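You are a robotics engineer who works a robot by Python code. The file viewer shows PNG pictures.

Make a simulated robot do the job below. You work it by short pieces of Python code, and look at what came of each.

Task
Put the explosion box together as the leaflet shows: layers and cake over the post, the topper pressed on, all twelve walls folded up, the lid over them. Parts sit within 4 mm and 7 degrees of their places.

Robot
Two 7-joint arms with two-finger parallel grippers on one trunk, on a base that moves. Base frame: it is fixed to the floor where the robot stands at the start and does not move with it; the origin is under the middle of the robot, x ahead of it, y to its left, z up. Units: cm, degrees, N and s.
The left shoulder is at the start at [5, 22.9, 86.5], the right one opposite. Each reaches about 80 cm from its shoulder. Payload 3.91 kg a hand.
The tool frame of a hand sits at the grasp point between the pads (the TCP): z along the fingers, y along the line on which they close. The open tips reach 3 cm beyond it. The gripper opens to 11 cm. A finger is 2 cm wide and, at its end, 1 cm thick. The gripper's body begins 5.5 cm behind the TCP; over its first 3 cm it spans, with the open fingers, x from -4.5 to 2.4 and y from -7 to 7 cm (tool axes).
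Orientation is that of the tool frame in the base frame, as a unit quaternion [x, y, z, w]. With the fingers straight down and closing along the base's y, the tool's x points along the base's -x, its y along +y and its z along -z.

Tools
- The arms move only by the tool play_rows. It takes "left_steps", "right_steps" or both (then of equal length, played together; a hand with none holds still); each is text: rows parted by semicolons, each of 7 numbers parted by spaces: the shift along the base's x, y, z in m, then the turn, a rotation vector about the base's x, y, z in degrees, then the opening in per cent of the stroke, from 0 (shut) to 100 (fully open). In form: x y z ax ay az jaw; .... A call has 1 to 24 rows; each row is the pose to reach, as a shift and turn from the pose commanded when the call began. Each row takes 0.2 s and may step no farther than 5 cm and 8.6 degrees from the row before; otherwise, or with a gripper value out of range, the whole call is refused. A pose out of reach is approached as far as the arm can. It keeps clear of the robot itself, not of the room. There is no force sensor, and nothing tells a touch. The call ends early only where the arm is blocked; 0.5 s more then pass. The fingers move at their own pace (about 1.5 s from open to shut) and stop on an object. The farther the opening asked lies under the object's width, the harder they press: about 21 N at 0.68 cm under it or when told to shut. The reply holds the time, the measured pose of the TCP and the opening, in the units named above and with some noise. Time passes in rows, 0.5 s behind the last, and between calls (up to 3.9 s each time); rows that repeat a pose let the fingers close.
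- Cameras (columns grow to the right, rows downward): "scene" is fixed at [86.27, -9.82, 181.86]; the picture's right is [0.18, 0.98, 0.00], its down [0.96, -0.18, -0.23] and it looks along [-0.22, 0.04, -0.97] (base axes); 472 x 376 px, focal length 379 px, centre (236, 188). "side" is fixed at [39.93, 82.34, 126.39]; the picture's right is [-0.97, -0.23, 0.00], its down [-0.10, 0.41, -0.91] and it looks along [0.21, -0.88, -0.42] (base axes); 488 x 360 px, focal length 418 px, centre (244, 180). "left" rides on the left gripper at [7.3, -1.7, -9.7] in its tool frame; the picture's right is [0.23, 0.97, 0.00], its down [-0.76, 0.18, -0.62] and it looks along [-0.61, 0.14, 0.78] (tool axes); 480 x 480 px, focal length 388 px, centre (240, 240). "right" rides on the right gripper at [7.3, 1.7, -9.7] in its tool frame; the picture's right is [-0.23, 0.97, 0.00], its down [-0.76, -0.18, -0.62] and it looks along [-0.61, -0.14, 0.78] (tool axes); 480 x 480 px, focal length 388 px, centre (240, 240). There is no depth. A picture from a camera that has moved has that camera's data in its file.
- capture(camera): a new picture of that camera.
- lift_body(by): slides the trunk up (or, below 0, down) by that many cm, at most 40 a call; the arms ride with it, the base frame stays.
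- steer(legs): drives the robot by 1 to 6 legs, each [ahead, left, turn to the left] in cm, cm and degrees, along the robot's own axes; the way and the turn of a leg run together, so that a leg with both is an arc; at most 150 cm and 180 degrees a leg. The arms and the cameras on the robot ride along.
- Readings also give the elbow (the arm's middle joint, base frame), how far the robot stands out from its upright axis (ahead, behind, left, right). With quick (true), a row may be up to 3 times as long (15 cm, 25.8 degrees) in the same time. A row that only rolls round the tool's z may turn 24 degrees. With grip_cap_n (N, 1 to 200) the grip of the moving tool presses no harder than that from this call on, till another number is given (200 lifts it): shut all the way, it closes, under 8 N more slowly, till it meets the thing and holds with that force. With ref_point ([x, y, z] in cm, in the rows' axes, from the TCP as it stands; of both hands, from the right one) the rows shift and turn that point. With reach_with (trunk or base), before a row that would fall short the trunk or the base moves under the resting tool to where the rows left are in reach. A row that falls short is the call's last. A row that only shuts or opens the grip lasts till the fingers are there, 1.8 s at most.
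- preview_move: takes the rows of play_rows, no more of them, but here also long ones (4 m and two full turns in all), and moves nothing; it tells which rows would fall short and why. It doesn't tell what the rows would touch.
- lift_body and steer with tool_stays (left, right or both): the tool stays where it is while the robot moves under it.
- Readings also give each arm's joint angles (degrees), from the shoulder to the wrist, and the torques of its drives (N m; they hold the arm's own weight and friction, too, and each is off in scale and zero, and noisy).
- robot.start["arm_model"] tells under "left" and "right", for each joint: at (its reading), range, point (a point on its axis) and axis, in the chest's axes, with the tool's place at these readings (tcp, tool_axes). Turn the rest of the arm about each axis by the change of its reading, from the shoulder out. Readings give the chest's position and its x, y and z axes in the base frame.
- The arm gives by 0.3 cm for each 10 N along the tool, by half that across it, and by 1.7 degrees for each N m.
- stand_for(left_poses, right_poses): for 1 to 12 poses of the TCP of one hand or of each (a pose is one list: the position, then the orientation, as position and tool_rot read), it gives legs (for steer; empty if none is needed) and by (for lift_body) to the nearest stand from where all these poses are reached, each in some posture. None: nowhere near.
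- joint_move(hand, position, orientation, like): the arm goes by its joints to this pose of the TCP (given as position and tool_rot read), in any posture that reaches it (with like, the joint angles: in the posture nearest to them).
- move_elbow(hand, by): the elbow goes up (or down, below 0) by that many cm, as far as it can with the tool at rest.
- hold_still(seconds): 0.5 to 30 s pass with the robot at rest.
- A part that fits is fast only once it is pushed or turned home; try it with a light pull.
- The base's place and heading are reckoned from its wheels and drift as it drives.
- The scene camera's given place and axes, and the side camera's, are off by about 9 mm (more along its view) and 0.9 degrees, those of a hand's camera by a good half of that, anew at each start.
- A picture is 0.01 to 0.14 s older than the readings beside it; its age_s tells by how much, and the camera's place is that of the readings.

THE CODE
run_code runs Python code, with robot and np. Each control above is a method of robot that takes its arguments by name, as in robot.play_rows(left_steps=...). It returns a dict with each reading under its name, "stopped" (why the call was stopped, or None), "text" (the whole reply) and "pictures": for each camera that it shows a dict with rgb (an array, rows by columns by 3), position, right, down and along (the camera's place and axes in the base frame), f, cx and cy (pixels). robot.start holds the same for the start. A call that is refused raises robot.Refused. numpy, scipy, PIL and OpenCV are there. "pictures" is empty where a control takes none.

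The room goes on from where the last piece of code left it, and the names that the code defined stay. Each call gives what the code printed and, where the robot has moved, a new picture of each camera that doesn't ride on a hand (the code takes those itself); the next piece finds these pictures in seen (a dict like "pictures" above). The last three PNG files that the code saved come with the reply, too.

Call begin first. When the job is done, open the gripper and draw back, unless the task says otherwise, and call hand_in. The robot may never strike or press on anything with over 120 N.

Request:
begin()

```text
The code runs in /workdir/runs/start0.
time_s: 0.0
left_position: [28.37, 5.09, 100.07]
left_tool_rot: [0.0, 1.0, -0.001, 0.001]
left_finger_gap: 11.0
left_joint angles: [129.7, 20.9, -71.7, 95.9, -45.8, 113.2, -89.1]
left_joint torques: [8.63, -0.19, 3.99, -4.01, -0.04, 0.07, 0.04]
left_elbow: [27.78, 32.04, 105.85]
right_position: [38.37, -30.6, 107.14]
right_tool_rot: [0.008, 1.0, 0.018, -0.007]
right_finger_gap: 11.01
right_joint angles: [166.1, -12.2, 141.9, 68.8, -159.7, -108.3, -29.0]
right_joint torques: [8.02, -0.26, -1.65, -5.16, 0.01, -0.05, 0.07]
right_elbow: [13.99, -17.28, 115.96]
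trunk travel left (down, up): [-8.5, 41.8]
robot x, y, heading: [-0.04, 0.2, -0.2]
stands out: [43.2, 29.5, 38.6, 37.8]
chest position: [0.01, 0.01, 86.49]
chest axes: [[1.0, 0.0, 0.0], [0.0, 1.0, 0.0], [0.0, 0.0, 1.0]]
at 0 s; pictures: scene, side
```

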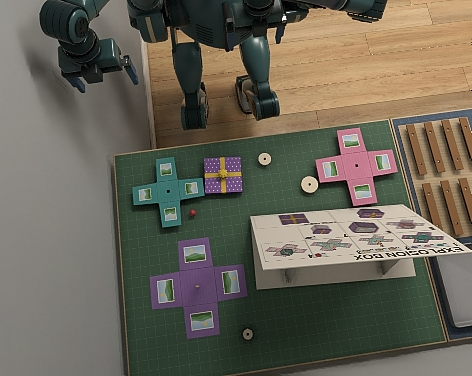

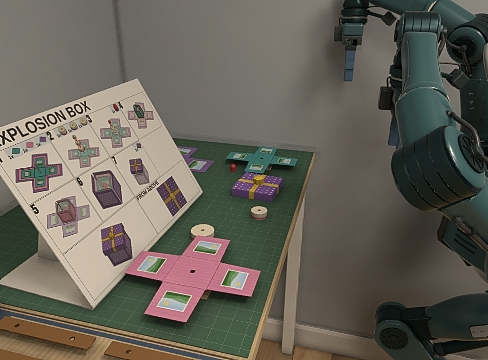

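```python
import numpy as np, cv2, json
from PIL import Image
s=robot.start
for k,v in s.items():
    if k not in('pictures','text'): print(k,v)
for c,p in s['pictures'].items():
    print(c,{k:v for k,v in p.items() if k!='rgb'})
    im=Image.fromarray(p['rgb']); im.resize((im.width*3,im.height*3),Image.LANCZOS).save(c+'0.png')
print([m for m in dir(robot) if not m.startswith('_')])
```

```text
stopped None
time_s 0.0
left_position [28.37, 5.09, 100.07]
left_tool_rot [0.0, 1.0, -0.001, 0.001]
left_finger_gap 11.0
left_joint angles [129.7, 20.9, -71.7, 95.9, -45.8, 113.2, -89.1]
left_joint torques [8.63, -0.19, 3.99, -4.01, -0.04, 0.07, 0.04]
left_elbow [27.78, 32.04, 105.85]
right_position [38.37, -30.6, 107.14]
right_tool_rot [0.008, 1.0, 0.018, -0.007]
right_finger_gap 11.01
right_joint angles [166.1, -12.2, 141.9, 68.8, -159.7, -108.3, -29.0]
right_joint torques [8.02, -0.26, -1.65, -5.16, 0.01, -0.05, 0.07]
right_elbow [13.99, -17.28, 115.96]
trunk travel left (down, up) [-8.5, 41.8]
robot x, y, heading [-0.04, 0.2, -0.2]
stands out [43.2, 29.5, 38.6, 37.8]
chest position [0.01, 0.01, 86.49]
chest axes [[1.0, 0.0, 0.0], [0.0, 1.0, 0.0], [0.0, 0.0, 1.0]]
arm_model {'left': {'at': [129.74, 20.9, -71.67, 95.92, -45.8, 113.15, -89.08], 'range': [[-66.0, 170.0], [-23.0, 147.0], [-147.0, 147.0], [2.0, 144.0], [-164.0, 164.0], [-115.0, 115.0], [-172.0, 172.0]], 'point': [[5.0, 16.46, 0.0], [5.0, 22.9, 0.0], [11.68, 26.22, 5.55], [27.39, 32.19, 19.43], [28.68, 23.89, 24.5], [28.38, 5.15, 32.54], [28.38, 5.14, 27.04]], 'axis': [[0.0, -1.0, 0.0], [-0.6394, 0.0, 0.7689], [-0.7183, -0.3568, -0.5973], [0.6932, -0.2937, -0.6582], [0.015, 0.9189, -0.3943], [0.9999, -0.0159, 0.0009], [-0.0009, 0.0012, 1.0]], 'slides': [False, False, False, False, False, False, False], 'tcp': [28.4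, 5.12, 13.54], 'tool_axes': [[-1.0, -0.0002, -0.0009], [-0.0002, 1.0, -0.0012], [0.0009, -0.0012, -1.0]]}, 'right': {'at': [166.12, -12.2, 141.94, 68.81, -159.68, -108.26, -29.04], 'range': [[-66.0, 170.0], [-23.0, 147.0], [-147.0, 147.0], [2.0, 144.0], [-164.0, 164.0], [-115.0, 115.0], [-172.0, 172.0]], 'point': [[5.0, -16.46, 0.0], [5.0, -22.9, 0.0], [7.18, -20.93, 8.82], [13.86, -17.55, 29.29], [21.66, -21.38, 33.84], [38.52, -31.28, 39.65], [38.45, -31.08, 34.16]], 'axis': [[0.0, -1.0, 0.0], [0.9708, 0.0, -0.2398], [0.2344, 0.2113, 0.9489], [0.5585, 0.7696, -0.3094], [0.8266, -0.4853, 0.2849], [-0.4998, -0.8658, -0.0249], [-0.0132, 0.0364, -0.9992]], 'slides': [False, False, False, False, False, False, False], 'tcp': [38.27, -30.59, 20.67], 'tool_axes': [[-0.9998, 0.0161, 0.0138], [0.0166, 0.9992, 0.0362], [-0.0132, 0.0364, -0.9992]]}}
scene {'position': array([ 86.27,  -9.82, 181.86]), 'right': array([0.183 , 0.9831, 0.    ]), 'down': array([ 0.9573, -0.1782, -0.2278]), 'along': array([-0.224 ,  0.0417, -0.9737]), 'f': 379.4, 'cx': 236.0, 'cy': 188.0, 'age_s': 0.091}
right {'position': array([ 31.19, -29.16, 117.06]), 'right': array([0.2425, 0.9696, 0.0331]), 'down': array([ 0.7673, -0.2125,  0.605 ]), 'along': array([ 0.5936, -0.1214, -0.7956]), 'f': 387.5, 'cx': 240.0, 'cy': 240.0, 'age_s': 0.065}
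left {'position': array([ 21.01,   3.41, 109.72]), 'right': array([-0.226 ,  0.9741, -0.0018]), 'down': array([0.7609, 0.1777, 0.6241]), 'along': array([ 0.6082,  0.1397, -0.7814]), 'f': 387.5, 'cx': 240.0, 'cy': 240.0, 'age_s': 0.072}
side {'position': array([ 39.93,  82.34, 126.39]), 'right': array([-0.973 , -0.2308,  0.    ]), 'down': array([-0.0974,  0.4105, -0.9066]), 'along': array([ 0.2093, -0.8822, -0.4219]), 'f': 418.3, 'cx': 244.0, 'cy': 180.0, 'age_s': 0.066}
['Refused', 'start']
at 0 s; pictures: right0.png, left0.png, side0.png
```

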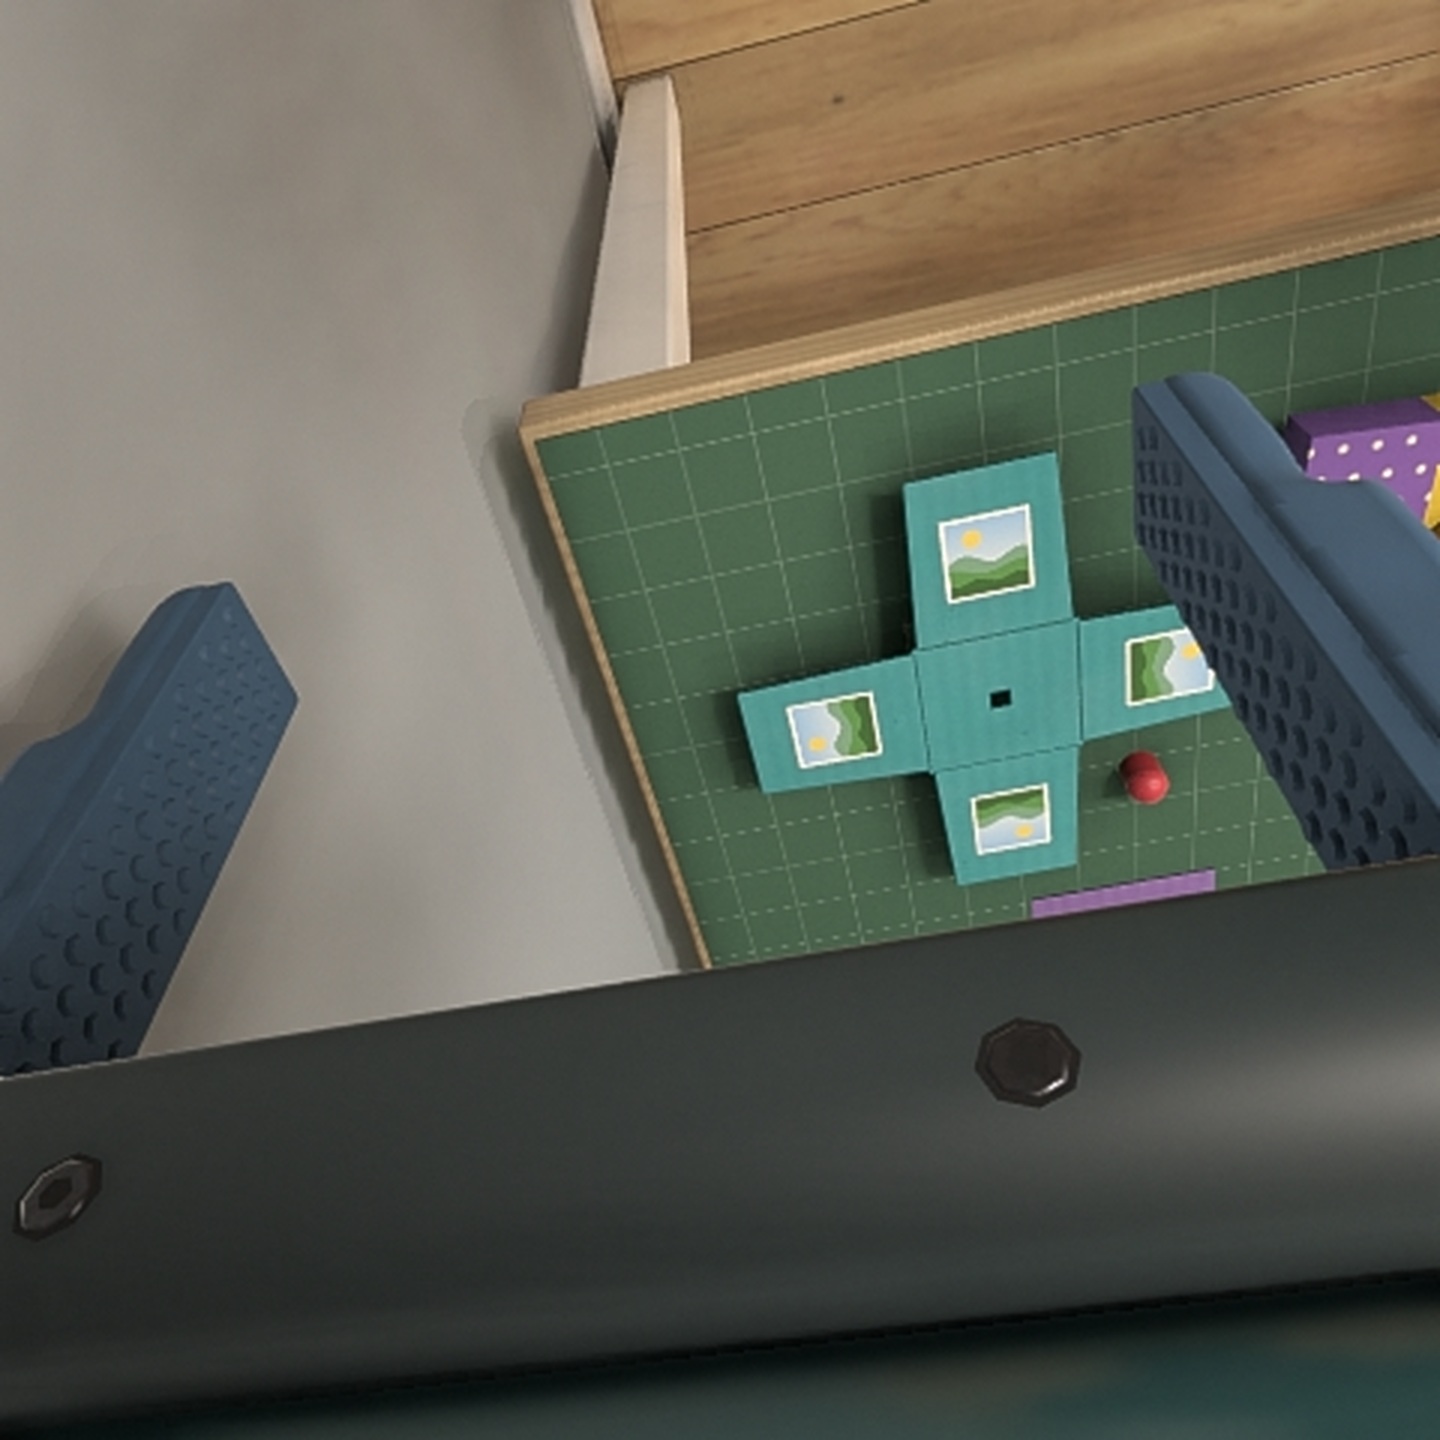

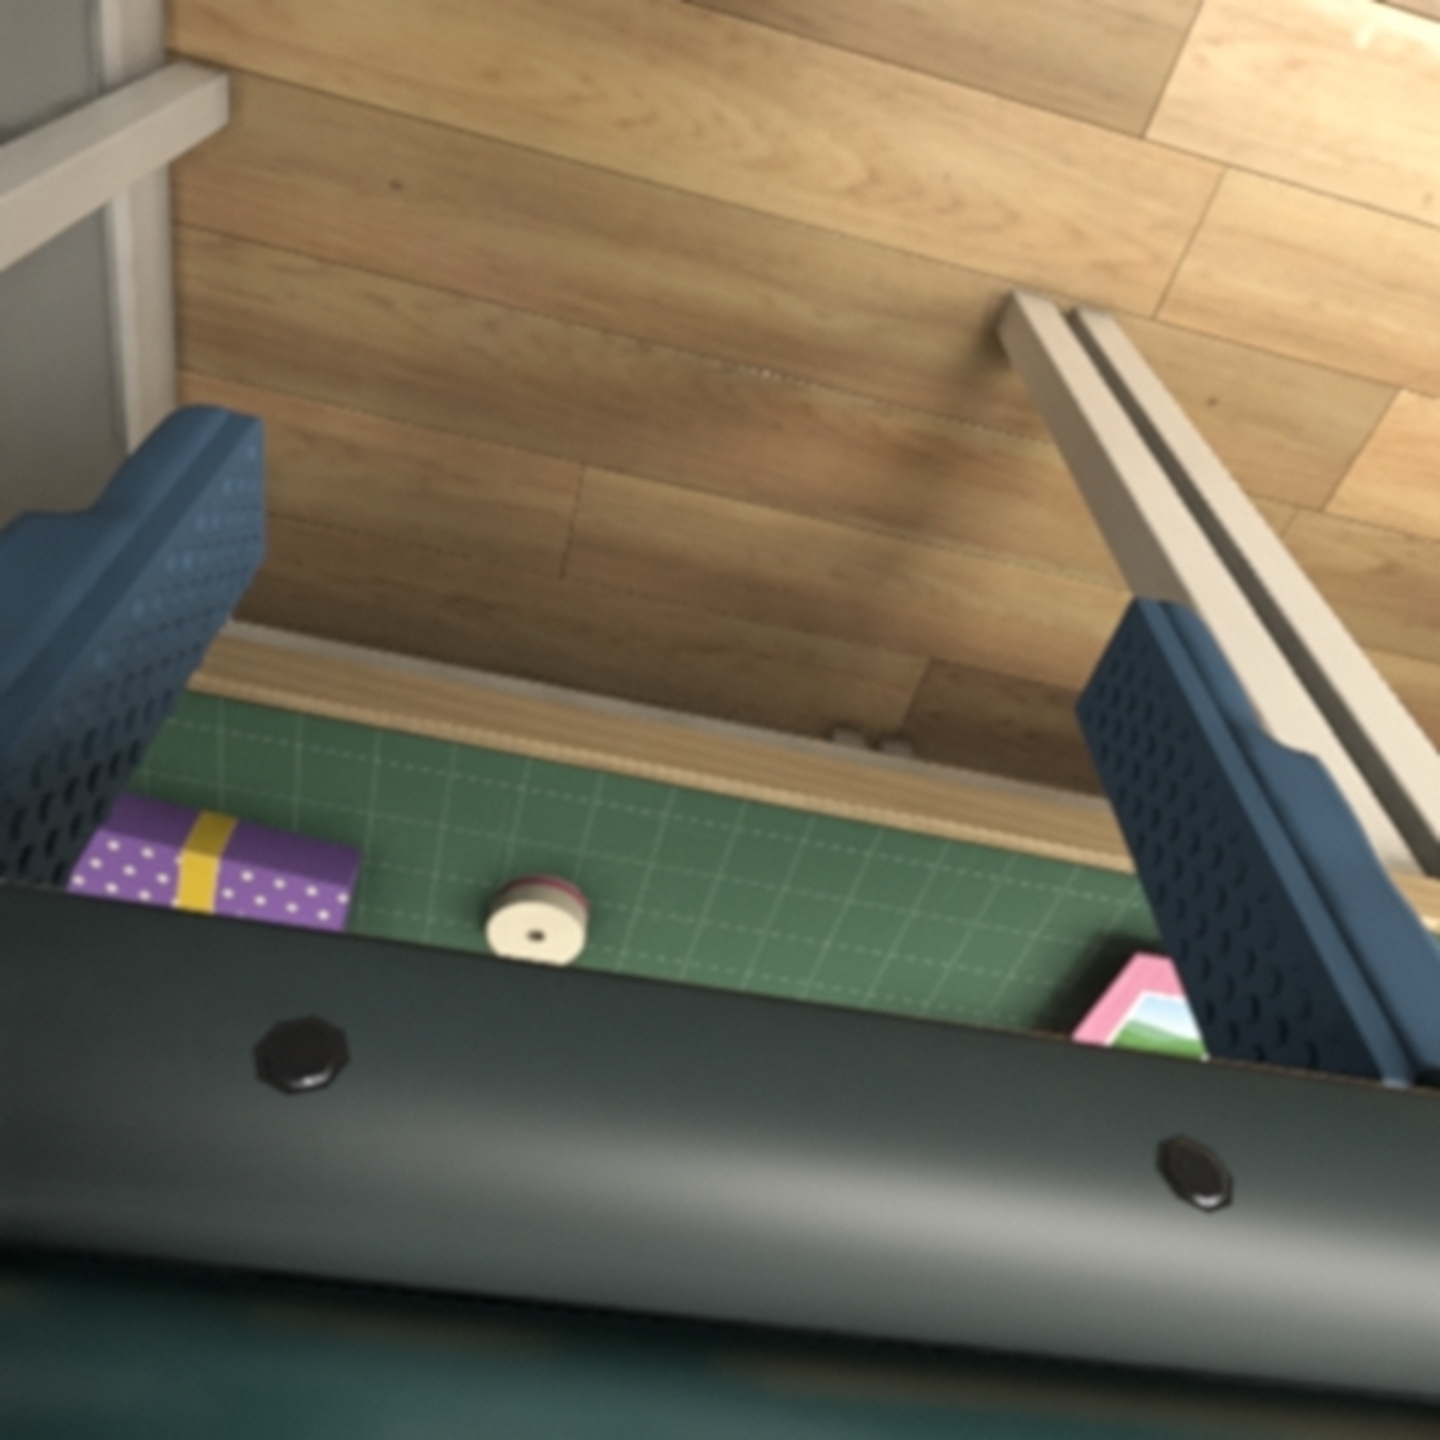

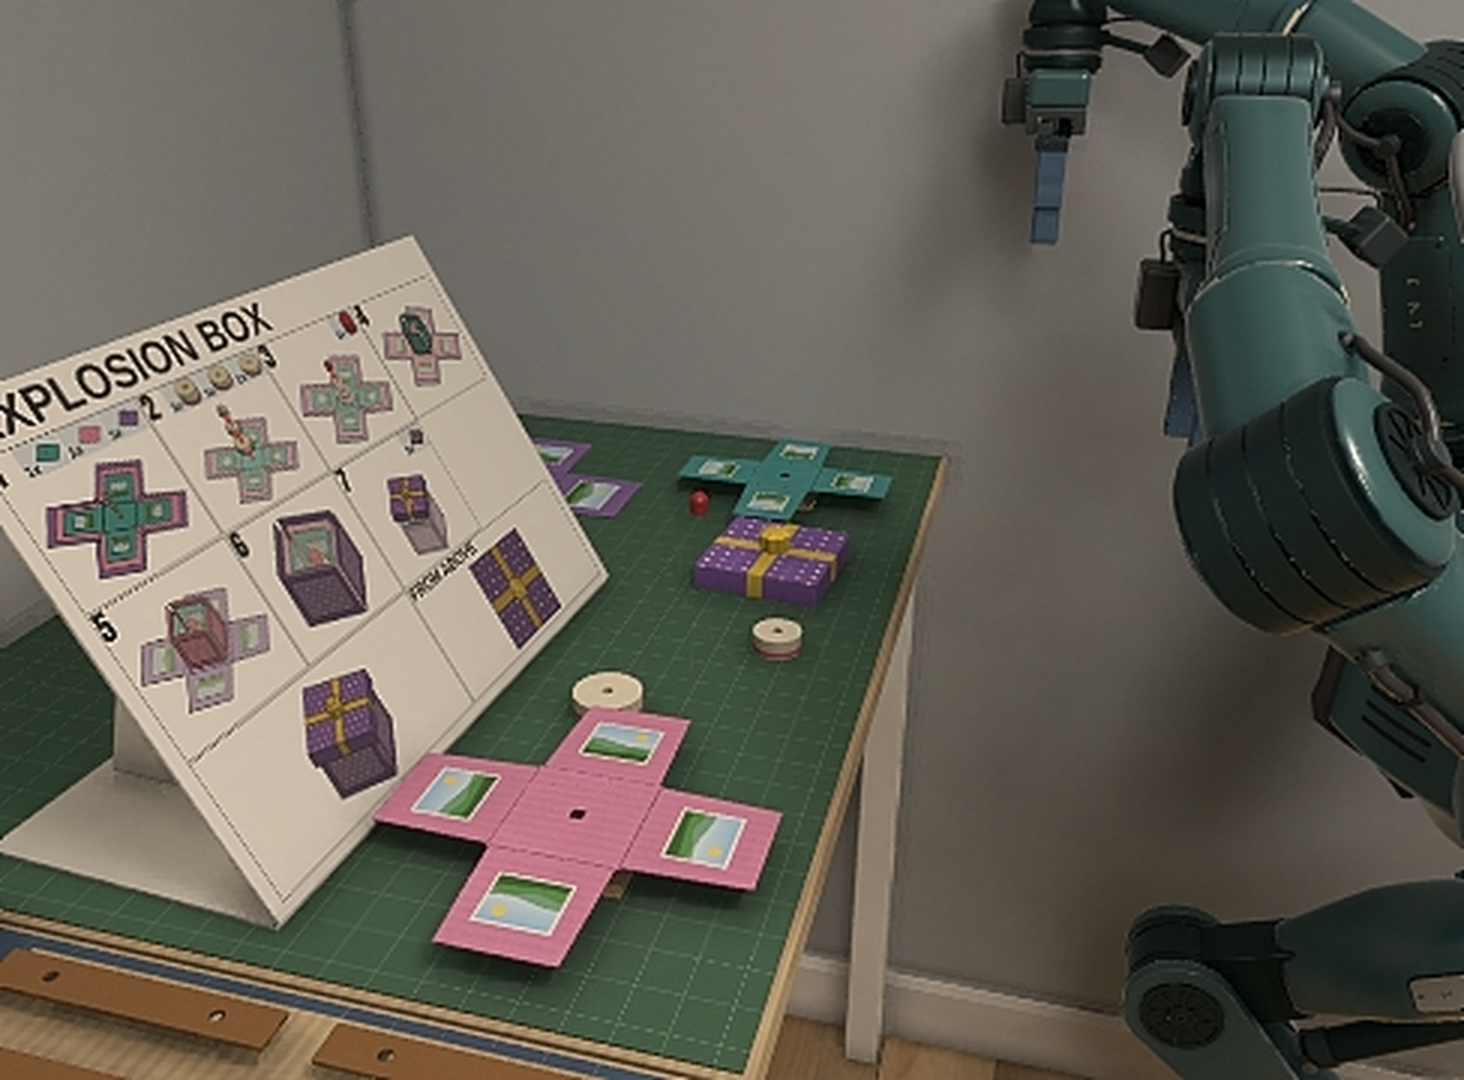

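View /workdir/runs/start0/scene0.png

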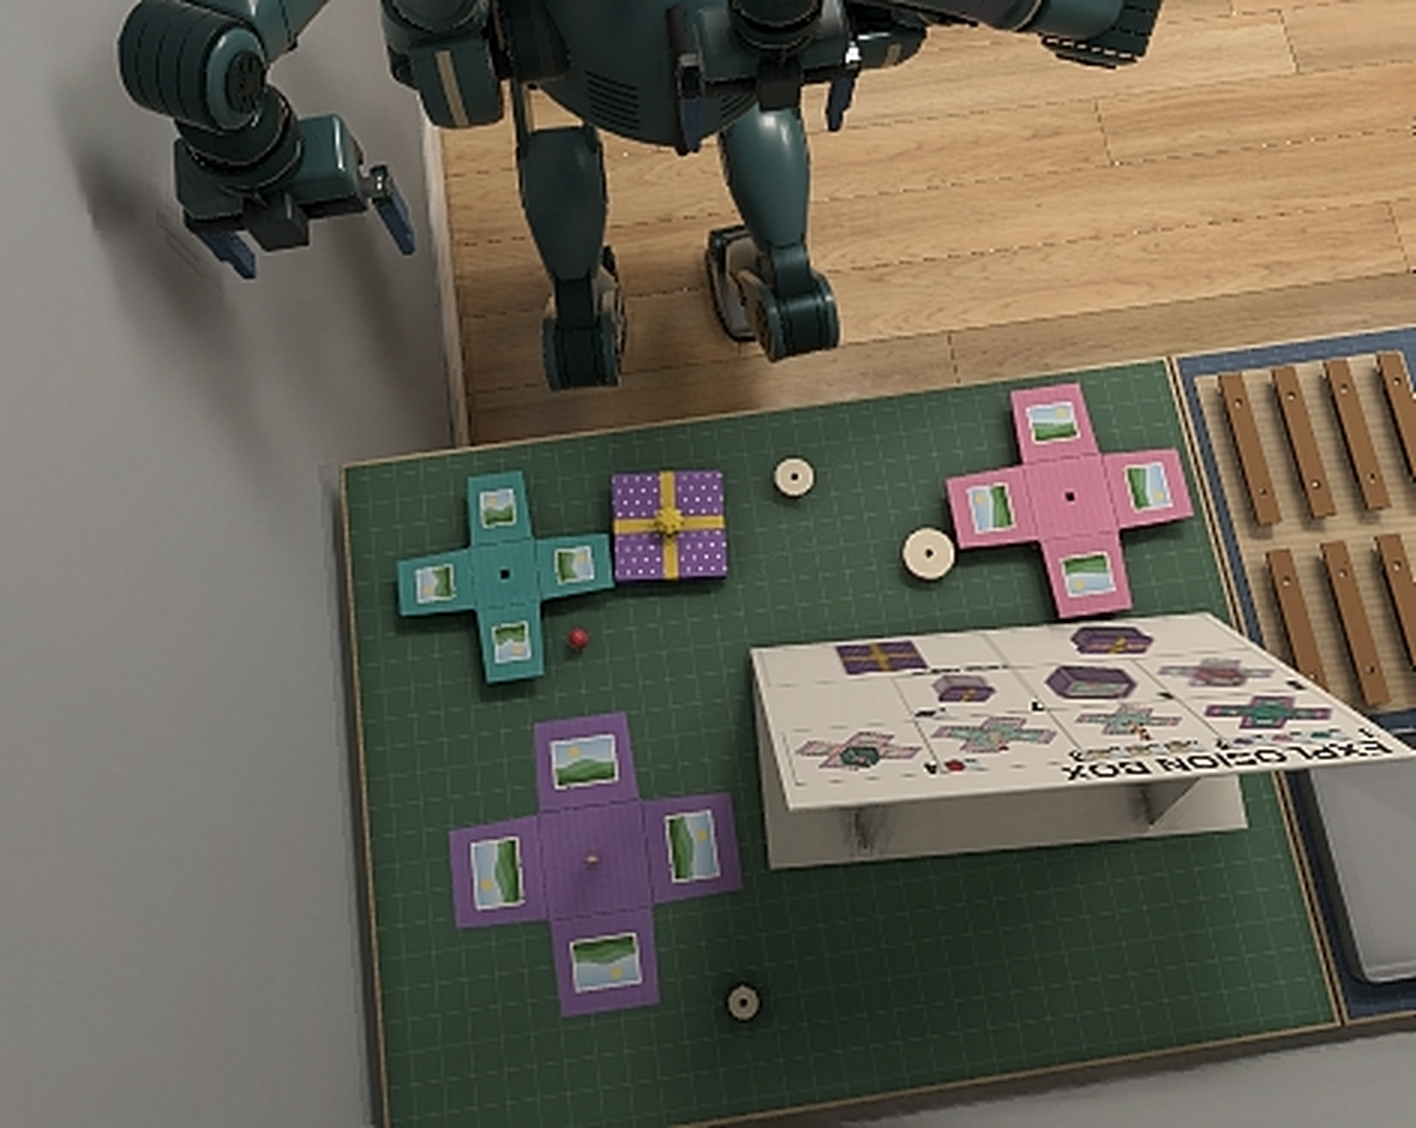

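```python
from scipy.spatial.transform import Rotation as R
np.set_printoptions(precision=2,suppress=True,linewidth=150)
def ray(p,u,v):
    d=np.array(p['along'])+(u-p['cx'])/p['f']*np.array(p['right'])+(v-p['cy'])/p['f']*np.array(p['down'])
    return np.array(p['position'],float),d/np.linalg.norm(d)
def onz(p,u,v,z):
    o,d=ray(p,u,v); return o+d*(z-o[2])/d[2]
def tri(obs):
    A=np.zeros((3,3));b=np.zeros(3);rs=[]
    for p,u,v in obs:
        o,d=ray(p,u,v);M=np.eye(3)-np.outer(d,d);A+=M;b+=M@o;rs.append((o,M))
    X=np.linalg.solve(A,b)
    return X,[round(float(np.linalg.norm(M@(X-o))),2) for o,M in rs]
def proj(p,X):
    X=np.asarray(X,float)-p['position']; z=X@p['along']
    return np.stack([p['cx']+p['f']*(X@p['right'])/z,p['cy']+p['f']*(X@p['down'])/z],-1)
P0=s['pictures']
def T3(**k): return tri([(P0[c],u/3,v/3) for c,(u,v) in k.items()])
print('teal hole',T3(scene=(504,574),side=(785,476),right=(1000,698)))
print('pink hole',T3(scene=(1070,496),side=(577,815)))
print('cake mid',T3(scene=(794,477),side=(777,631),left=(536,936)))
print('cake big',T3(scene=(928,553),side=(607,691)))
print('topper',T3(scene=(578,638),side=(699,500),right=(1146,782)))
print('table corner',T3(scene=(342,466),side=(947,457),right=(520,430)))
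print('lid knob',T3(scene=(669,522),side=(777,533)))
print('leaflet top',T3(scene=(790,808),side=(412,237)))
print('leaflet bot R',T3(scene=(752,650),side=(607,577)))
print('leaflet bot L',T3(scene=(1211,614),side=(277,926)))
```

```text
teal hole (array([ 60.18, -24.02,  81.88]), [0.66, 0.68, 0.72])
pink hole (array([62.52, 27.93, 81.95]), [0.59, 0.59])
cake mid (array([55.64,  3.84, 81.08]), [0.74, 0.82, 0.65])
cake big (array([65.32, 14.11, 81.46]), [0.54, 0.54])
topper (array([ 67.  , -18.42,  81.04]), [0.67, 0.74, 0.82])
table corner (array([ 46.19, -38.2 ,  79.65]), [1.03, 0.71, 0.83])
lid knob (array([58.49, -8.56, 83.65]), [0.76, 0.76])
leaflet top (array([ 85.58,  -4.54, 107.25]), [0.32, 0.32])
leaflet bot R (array([71.09, -3.25, 80.91]), [0.48, 0.48])
leaflet bot L (array([75.43, 38.27, 80.26]), [0.49, 0.49])
at 0 s; pictures: none, as the robot has not moved
```

```python
last={}
def upd(r):
    global last
    last=r
    if r.get('stopped'): print('STOPPED:',r['stopped'])
    return r
def meas(h,r=None):
    r=r or last
    return np.array(r[h+'_position'],float),R.from_quat(r[h+'_tool_rot'])
def show(r=None):
    r=r or last
    for k in ['time_s','left_position','left_tool_rot','left_finger_gap','left_joint angles','left_elbow','right_position','right_tool_rot','right_finger_gap','right_joint angles','right_elbow','trunk travel left (down, up)','robot x, y, heading','stands out','chest position']:
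        if k in r: print(k,r[k])
r=upd(robot.lift_body(by=25))
print(r['text']); print(r.keys())
```

```text
time_s: 3.6
left_position: [28.38, 4.99, 125.07]
left_tool_rot: [0.0, 1.0, -0.001, 0.0]
left_finger_gap: 11.0
left_joint angles: [130.0, 20.8, -71.6, 95.5, -45.7, 113.4, -89.2]
left_joint torques: [9.08, -0.69, 4.04, -4.28, -0.09, 0.18, 0.0]
left_elbow: [26.9, 32.3, 130.61]
right_position: [38.3, -30.65, 132.08]
right_tool_rot: [0.008, 1.0, 0.018, -0.007]
right_finger_gap: 11.01
right_joint angles: [166.0, -12.1, 141.8, 68.1, -159.6, -108.8, -29.0]
right_joint torques: [7.65, 0.22, -1.72, -5.54, 0.02, -0.14, 0.09]
right_elbow: [13.98, -17.6, 140.39]
trunk travel left (down, up): [-33.5, 16.8]
robot x, y, heading: [-0.04, 0.2, -0.2]
stands out: [43.2, 29.5, 38.6, 37.9]
chest position: [0.02, -0.01, 111.22]
chest axes: [[1.0, 0.0, 0.0001], [0.0, 1.0, 0.0], [-0.0001, 0.0, 1.0]]
dict_keys(['stopped', 'text', 'time_s', 'left_position', 'left_tool_rot', 'left_finger_gap', 'left_joint angles', 'left_joint torques', 'left_elbow', 'right_position', 'right_tool_rot', 'right_finger_gap', 'right_joint angles', 'right_joint torques', 'right_elbow', 'trunk travel left (down, up)', 'robot x, y, heading', 'stands out', 'chest position', 'chest axes', 'pictures'])
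at 4 s; pictures: scene, side
```

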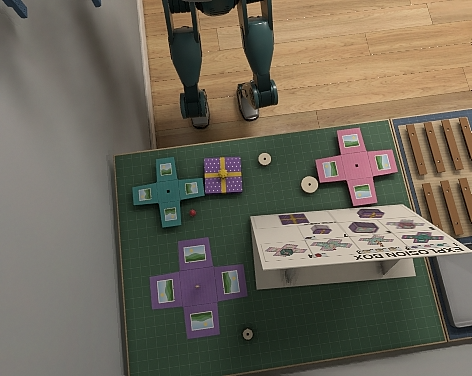

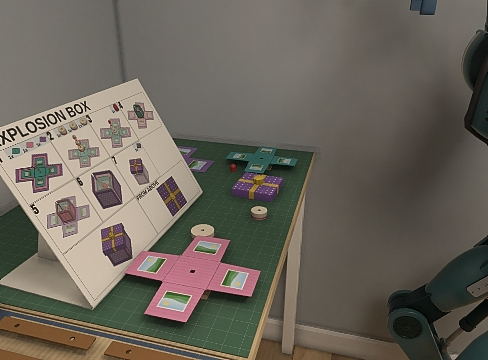

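```python
from scipy.spatial.transform import Slerp
D=R.from_quat([0,1,0,0])
def ori(yaw=0,pitch=0,roll=0):
    return R.from_euler('z',yaw,degrees=True)*R.from_euler('y',-pitch,degrees=True)*D*R.from_euler('z',roll,degrees=True)
cmd={}; jaw={'left':100.,'right':100.}
def sync(h=None):
    for k in ([h] if h else ['left','right']): cmd[k]=meas(k)
sync()
def interp(p0,R0,j0,p1,R1,j1,step,astep,n=None):
    rv=(R1*R0.inv()).as_rotvec()
    n=n or max(1,int(np.ceil(max(np.linalg.norm(p1-p0)/step,np.degrees(np.linalg.norm(rv))/astep)-1e-9)))
    return [(p0+(p1-p0)*i/n,R.from_rotvec(rv*i/n)*R0,j1) for i in range(1,n+1)]
def rowtxt(h,poses):
    p0,R0=cmd[h]; out=[]
    for p,Rr,j in poses:
        d=(np.array(p)-p0)/100; a=np.degrees((Rr*R0.inv()).as_rotvec())
        out.append('%.5f %.5f %.5f %.3f %.3f %.3f %.2f'%(*d,*a,j))
    return '; '.join(out)
def plan(h,wps,step=4.0,astep=7.5):
    p,Rr=cmd[h]; j=jaw[h]; poses=[]
    for w in wps:
        w=list(w)+[None]*(3-len(w))
        p1=p if w[0] is None else np.array(w[0],float); R1=Rr if w[1] is None else w[1]; j1=j if w[2] is None else w[2]
        poses+=interp(p,Rr,j,p1,R1,j1,step,astep); p,Rr,j=p1,R1,j1
    return poses
def err(h):
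    p,Rr=meas(h); return p-cmd[h][0],np.degrees((Rr*cmd[h][1].inv()).as_rotvec())
def play(h,poses,verbose=True,**kw):
    for i in range(0,len(poses),24):
        ch=poses[i:i+24]
        r=upd(robot.play_rows(**{h+'_steps':rowtxt(h,ch)},**kw))
        cmd[h]=(np.array(ch[-1][0],float),ch[-1][1]); jaw[h]=ch[-1][2]
        e,a=err(h)
        if r['stopped'] or np.linalg.norm(e)>1.5 or np.linalg.norm(a)>6:
            print('!! off',e,a); print(r['text'][:600]); sync(h); raise RuntimeError('move fell short')
    if verbose: print(h,'at',meas(h)[0],'err',e,a,'gap',r[h+'_finger_gap'],'q',r[h+'_joint angles'])
    return r
def go(h,*wps,step=4.0,astep=7.5,verbose=True,**kw):
    return play(h,plan(h,wps,step,astep),verbose,**kw)
def prev(h,*wps):
    p,Rr=cmd[h]; j=jaw[h]; poses=[]
    for w in wps:
        w=list(w)+[None]*(3-len(w))
        p=p if w[0] is None else np.array(w[0],float); Rr=Rr if w[1] is None else w[1]
        poses.append((p,Rr,j))
    r=robot.preview_move(**{h+'_steps':rowtxt(h,poses)}); print(r['text']); return r
def cap(c,name=None,k=2,crop=None):
    r=robot.capture(camera=c); p=r['pictures'][c]
    if name: save(p,name,k,crop)
    return p
def save(p,name,k=2,crop=None):
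    im=Image.fromarray(p['rgb'] if isinstance(p,dict) else p)
    if crop: im=im.crop(crop)
    im.resize((int(im.width*k),int(im.height*k)),Image.BICUBIC).save(name+'.png')
prev('left',([35,32,118],ori(0,0)))
prev('right',([45,-20,118],ori(0,20)),([55,5,104],ori(15,45)))
```

```text
every row is in reach
right hand would fall short: row 1, 2 (row 1: the arm would meet the robot's body; short by 18.9 cm and 21.0 degrees; another posture of the arm reaches the last pose; with reach_with the robot looks for a place from which the rows are in reach)
at 4 s; pictures: scene, side
```

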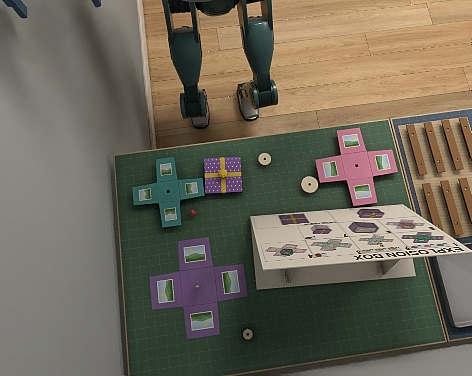

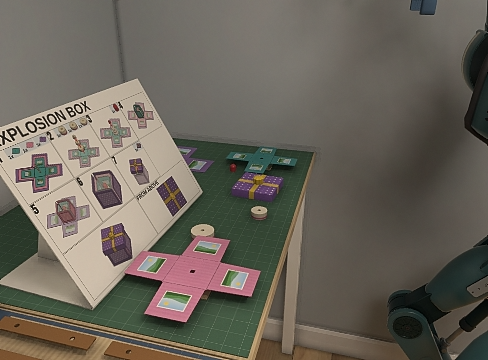

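```python
from scipy.optimize import least_squares
AM=s['arm_model']
def chest(r=None):
    r=r or last
    return np.array(r['chest position'],float),np.array(r['chest axes'],float).T
def fk(h,q,ch=None):
    m=AM[h]; Rc=np.eye(3); t=np.zeros(3); pts=[]
    for i in range(7):
        a=np.array(m['axis'][i]);a=a/np.linalg.norm(a);p=np.array(m['point'][i])
        pts.append(Rc@p+t)
        Ri=R.from_rotvec(a*np.radians(q[i]-m['at'][i])).as_matrix()
        t=Rc@(p-Ri@p)+t; Rc=Rc@Ri
    c,A=ch or chest()
    return A@(Rc@np.array(m['tcp'])+t)+c,R.from_matrix(A@Rc@np.array(m['tool_axes']).T),np.array([A@x+c for x in pts])
def ik(h,p,Rr,q0,ch=None,w=0.002,margin=3):
    rg=np.array(AM[h]['range']); lo,hi=rg[:,0]+margin,rg[:,1]-margin
    q0=np.clip(q0,lo+.1,hi-.1)
    def f(q):
        P,Q,_=fk(h,q,ch); return np.r_[P-p,np.degrees((Q*Rr.inv()).as_rotvec())*0.3,w*(q-q0)]
    o=least_squares(f,q0,bounds=(lo,hi),max_nfev=60)
    return o.x,np.linalg.norm(o.fun[:6])
for h in ['left','right']:
    P,Q,pts=fk(h,last[h+'_joint angles']); print(P,meas(h)[0],Q.as_quat(),pts[3],last[h+'_elbow'])
    print(fk(h,np.zeros(7))[2],fk(h,np.zeros(7))[0])
rng=np.random.default_rng(0)
def iks(h,p,Rr,n=12,ch=None):
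    rg=np.array(AM[h]['range']); out=[]
    for i in range(n):
        q,e=ik(h,np.array(p,float),Rr,rng.uniform(rg[:,0],rg[:,1])*0.7,ch)
        if e<0.1: out.append(q); print(np.round(q),'elbow',fk(h,q,ch)[2][3])
    return out
iks('right',[52,0,104],ori(15,45));
```

```text
[ 28.4    5.12 125.01] [ 28.38   4.99 125.07] [-0.  1. -0.  0.] [ 27.33  32.13 130.77] [26.9, 32.3, 130.61]
[[  5.02  16.45 111.22]
 [  5.02  22.89 111.22]
 [  5.02  22.89 101.92]
 [  7.02  22.89  80.22]
 [  5.03  22.9   70.61]
 [  5.03  22.9   50.22]
 [  5.03  22.9   44.72]] [ 5.04 22.9  31.22]
[ 38.29 -30.57 132.16] [ 38.3  -30.65 132.08] [ 0.01  1.    0.02 -0.01] [ 13.94 -17.62 140.5 ] [13.98, -17.6, 140.39]
[[  5.02 -16.47 111.22]
 [  5.02 -22.91 111.22]
 [  5.02 -22.9  101.92]
 [  7.03 -22.91  80.22]
 [  5.03 -22.91  70.62]
 [  5.03 -22.91  50.22]
 [  5.03 -22.91  44.73]] [  5.03 -22.91  31.23]
[ 127.   16. -119.  107.   71.  -52.   87.] elbow [ 29.91 -29.93 128.44]
[  62.    8.  -47.  107. -154.  104. -136.] elbow [ 32.99 -25.57  97.96]
[  43.  -20.  -22.  107.  -10. -109.    8.] elbow [ 26.18 -11.59  91.49]
[  43.  -20.  -22.  107.  -10. -109.    8.] elbow [ 26.17 -11.59  91.49]
[  90.   22.  -78.  107. -129.   84. -112.] elbow [ 34.54 -32.59 111.41]
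[ 115.   21. -106.  107. -115.   64.  -99.] elbow [ 32.21 -32.22 123.02]
[ 112.   22. -103.  107. -116.   66. -100.] elbow [ 32.52 -32.46 122.07]
[  48.  -11.  -29.  107.    2. -110.   19.] elbow [ 28.65 -16.15  92.22]
[  68.   13.  -54.  107.   34. -100.   51.] elbow [ 33.89 -28.13 101.01]
[ 113.   21. -104.  107.   64.  -65.   80.] elbow [ 32.41 -32.39 122.39]
at 4 s; pictures: none, as the robot has not moved
```

```python
go('left',([33,28,116],ori(0,0)))
r=upd(robot.steer(legs=[[0,25,0]])); show(); sync()
```

```text
left at [ 33.2   27.94 116.17] err [ 0.2  -0.06  0.17] [-0.11  0.    0.  ] gap 11.0 q [134.3, 63.1, -95.0, 112.9, -56.4, 112.9, -124.1]
time_s 8.5
left_position [33.39, 52.77, 116.13]
left_tool_rot [0.001, 1.0, -0.001, 0.001]
left_finger_gap 11.0
left_joint angles [134.3, 63.1, -95.0, 112.9, -56.4, 112.9, -124.1]
left_elbow [16.34, 74.42, 122.23]
right_position [38.4, -5.75, 132.14]
right_tool_rot [0.008, 1.0, 0.018, -0.007]
right_finger_gap 11.01
right_joint angles [166.1, -12.2, 141.8, 68.7, -159.6, -108.3, -29.1]
right_elbow [13.97, 7.05, 140.65]
trunk travel left (down, up) [-33.4, 16.9]
robot x, y, heading [0.16, 24.86, -0.1]
stands out [43.2, 29.5, 56.0, 37.9]
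chest position [0.2, 24.78, 111.5]
at 9 s; pictures: scene, side
```

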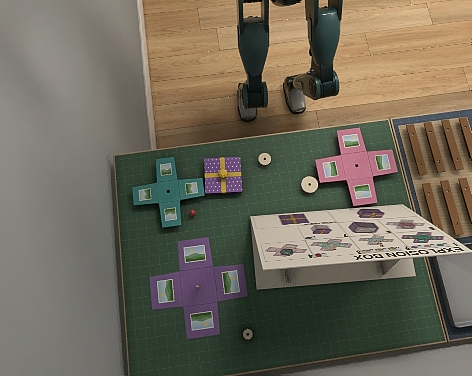

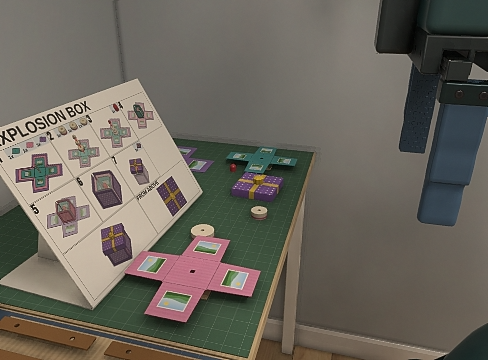

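```python
def jm(h,p,Rr,like=None):
    kw={} if like is None else {'like':[float(x) for x in like]}
    r=upd(robot.joint_move(hand=h,position=[float(x) for x in p],orientation=[float(x) for x in Rr.as_quat()],**kw))
    cmd[h]=(np.array(p,float),Rr); e,a=err(h)
    print(h,'at',meas(h)[0],'err',e,a,'q',r[h+'_joint angles'],'elbow',r[h+'_elbow'])
    if np.linalg.norm(e)>0.6: sync(h)
    return r
q,e=ik('right',np.array([50,12,112.]),ori(0,30),np.array([90,22,-78,100,64,-70,80.])); print(q,e)
jm('right',[50,12,112],ori(0,30),q)
p=cap('right','a',2)
```

```text
[104.74  35.55 -76.42 104.6   79.1  -97.41  66.76] 0.00045153048165750545
right at [ 50.1   12.07 111.95] err [ 0.1   0.07 -0.05] [-0.09 -0.13  0.33] q [103.5, 35.5, -74.8, 104.8, 78.2, -98.4, 66.2] elbow [30.72, -14.43, 118.13]
at 16 s; pictures: scene, side, a.png
```

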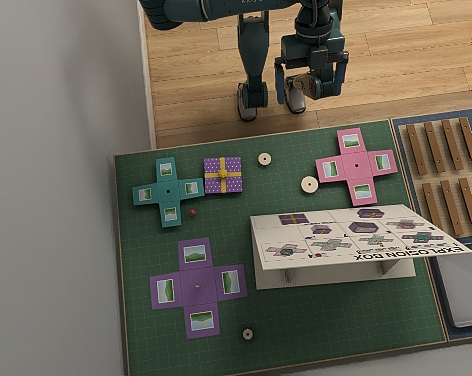

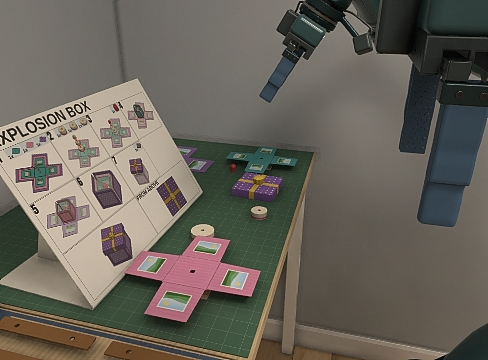

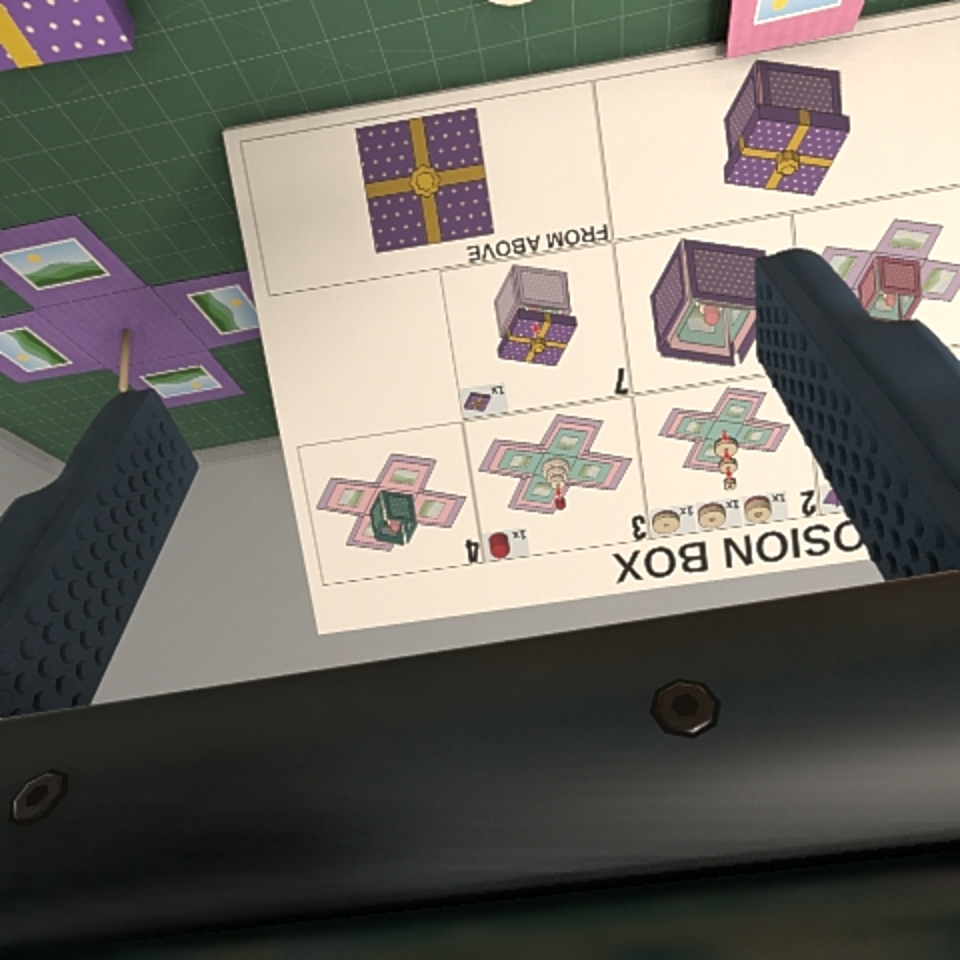

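```python
def rot180(p,name,k=2.5,crop=(0,0,480,350)):
    im=Image.fromarray(p['rgb']).crop(crop).rotate(180); im.resize((int(im.width*k),int(im.height*k)),Image.BICUBIC).save(name+'.png')
go('right',([70,27,104],ori(0,52)))
rot180(cap('right'),'a')
go('right',([70,14,103],ori(0,52)))
rot180(cap('right'),'b')
go('right',([67,16,96],ori(0,52)))
rot180(cap('right'),'c')
```

```text
right at [ 69.83  27.03 104.12] err [-0.17  0.03  0.12] [0.1  0.15 0.05] gap 11.01 q [94.0, 0.6, -87.6, 55.7, 47.0, -66.3, 63.5]
right at [ 69.98  14.32 102.83] err [-0.02  0.32 -0.17] [0.05 0.15 0.15] gap 11.01 q [91.2, 22.1, -87.2, 73.3, 46.5, -62.7, 61.0]
right at [67.07 16.11 96.  ] err [0.07 0.11 0.  ] [ 0.16 -0.05  0.2 ] gap 11.01 q [84.0, 22.8, -89.4, 80.5, 36.6, -63.3, 71.0]
at 20 s; pictures: scene, side, a.png, b.png, c.png
```

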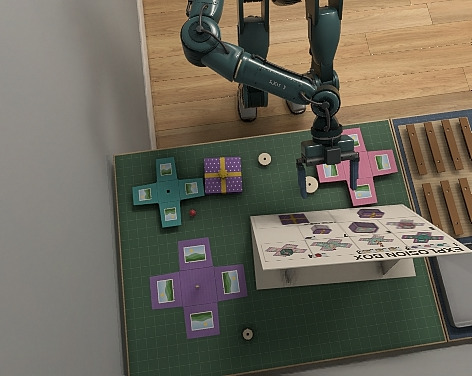

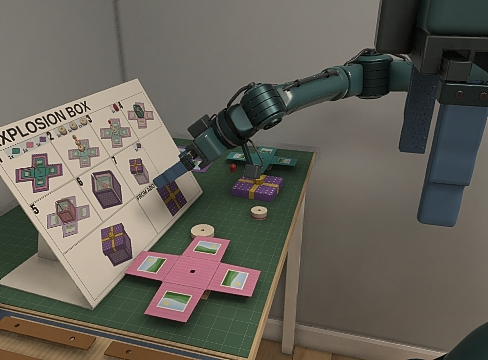

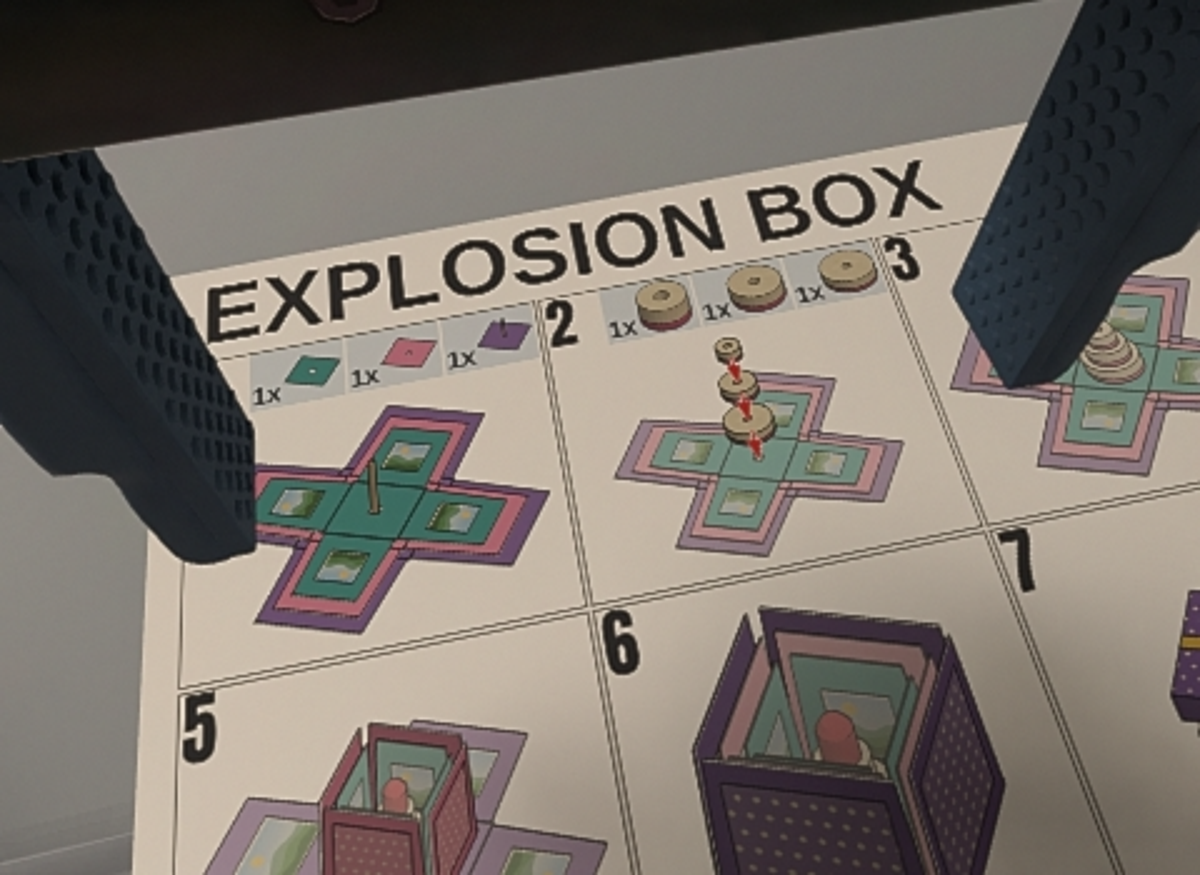

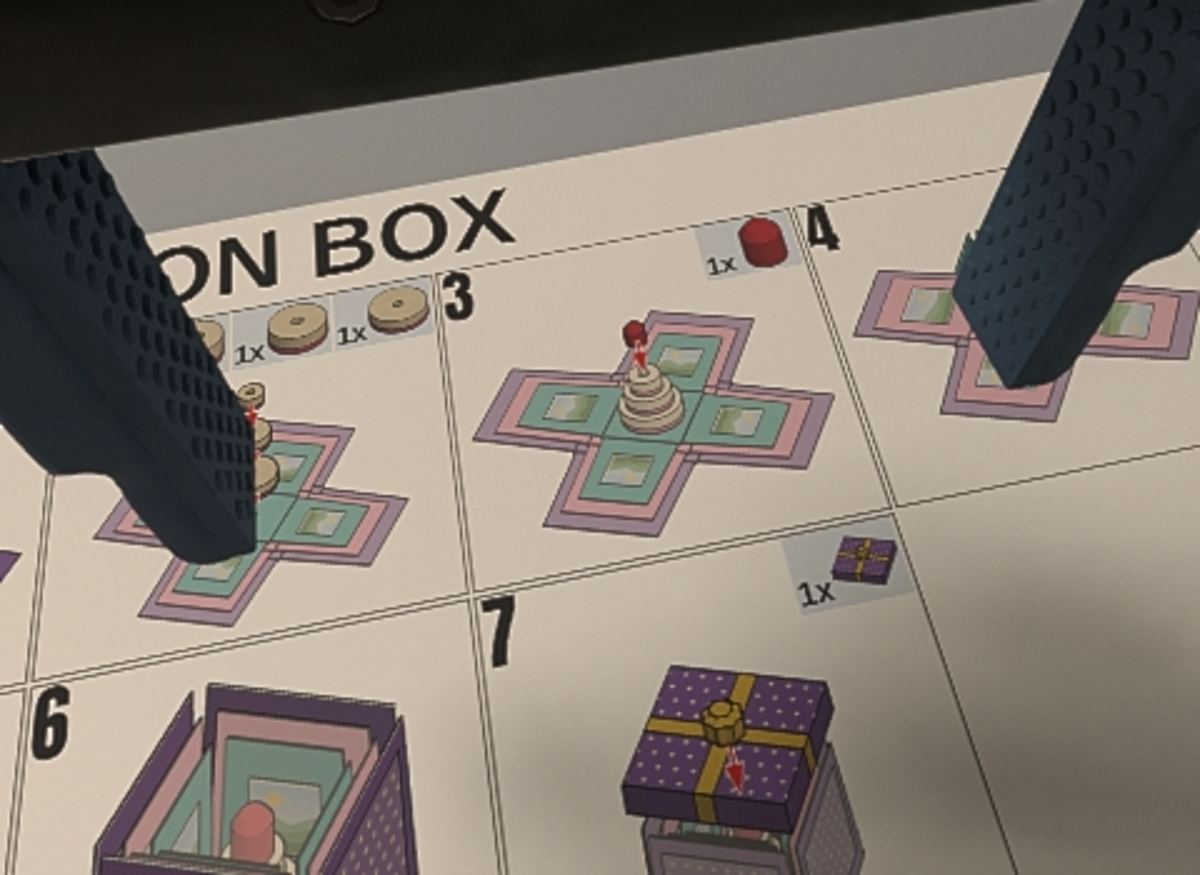

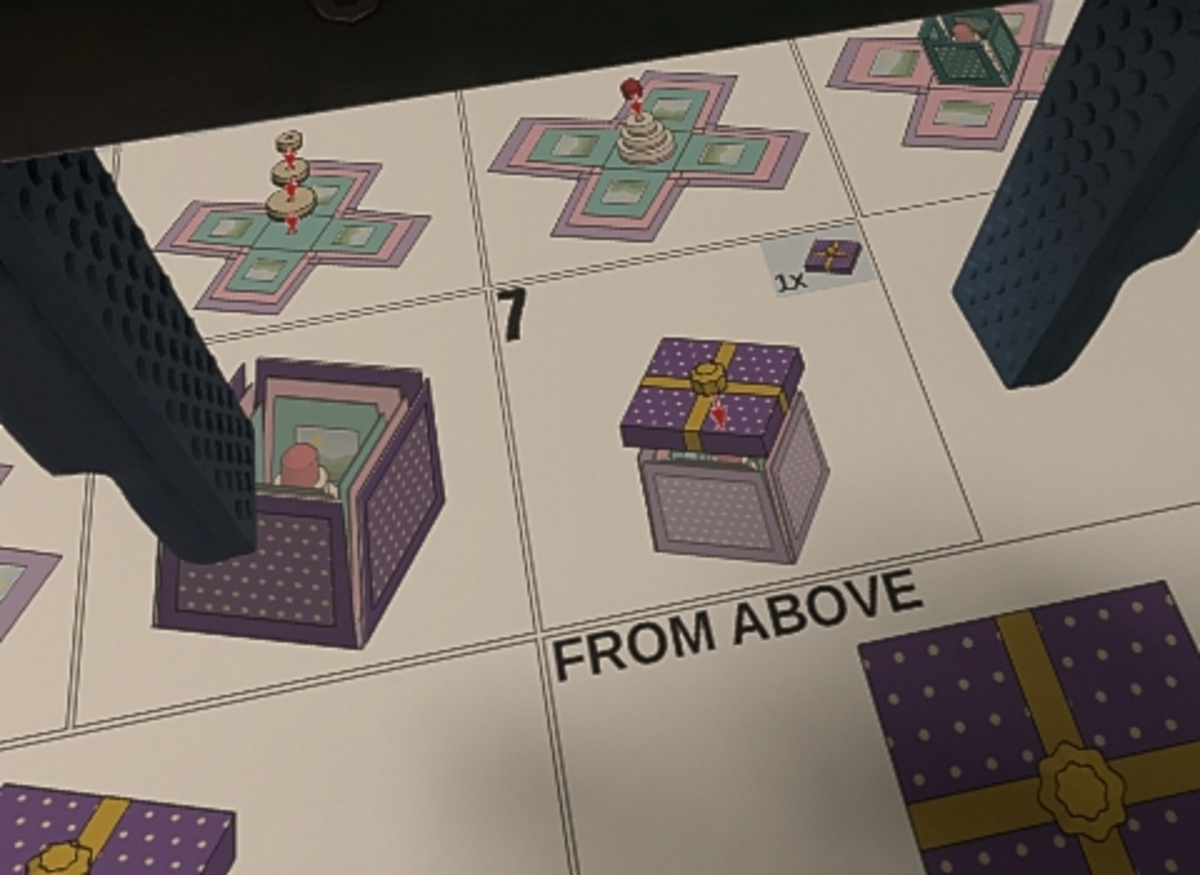

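```python
shots=[]
def shot(h='right',name=None,k=2,crop=None):
    r=robot.capture(camera=h); p=dict(r['pictures'][h]); 
    rr=r if h+'_position' in r else last
    p['tcp'],p['R']=meas(h,rr); p['cmd']=cmd[h]; p['h']=h; p['gap']=rr[h+'_finger_gap']; p['base']=rr.get('robot x, y, heading')
    shots.append(p)
    if name: save(p,name,k,crop)
    return p
go('right',([55,5,103],ori(0,30)))
r=robot.capture(camera='right'); print(r.keys()); print(r['text'])
go('right',([56,-10,100],ori(-15,15)))
p=shot('right','a')
show()
```

```text
right at [ 54.84   5.07 103.22] err [-0.16  0.07  0.22] [-0.14 -0.02  0.08] gap 11.01 q [93.6, 45.8, -81.8, 103.5, 69.7, -83.7, 57.3]
dict_keys(['stopped', 'text', 'taken', 'pictures'])
taken
right at [55.75 -9.69 99.88] err [-0.25  0.31 -0.12] [ 0.15  0.03 -0.16] gap 11.01 q [90.0, 54.6, -80.8, 86.0, 78.7, -88.7, 45.7]
time_s 23.0
left_position [33.27, 52.91, 116.1]
left_tool_rot [0.001, 1.0, -0.001, 0.0]
left_finger_gap 11.0
left_joint angles [132.9, 64.6, -95.8, 115.4, -57.9, 111.0, -123.9]
left_elbow [16.55, 74.88, 123.07]
right_position [55.75, -9.69, 99.88]
right_tool_rot [0.131, 0.983, -0.016, 0.129]
right_finger_gap 11.01
right_joint angles [90.0, 54.6, -80.8, 86.0, 78.7, -88.7, 45.7]
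right_elbow [25.0, -22.05, 113.57]
trunk travel left (down, up) [-34.6, 15.7]
robot x, y, heading [0.15, 24.89, -0.1]
stands out [58.9, 29.5, 56.4, 53.4]
chest position [0.33, 24.89, 113.12]
at 23 s; pictures: scene, side, a.png
```

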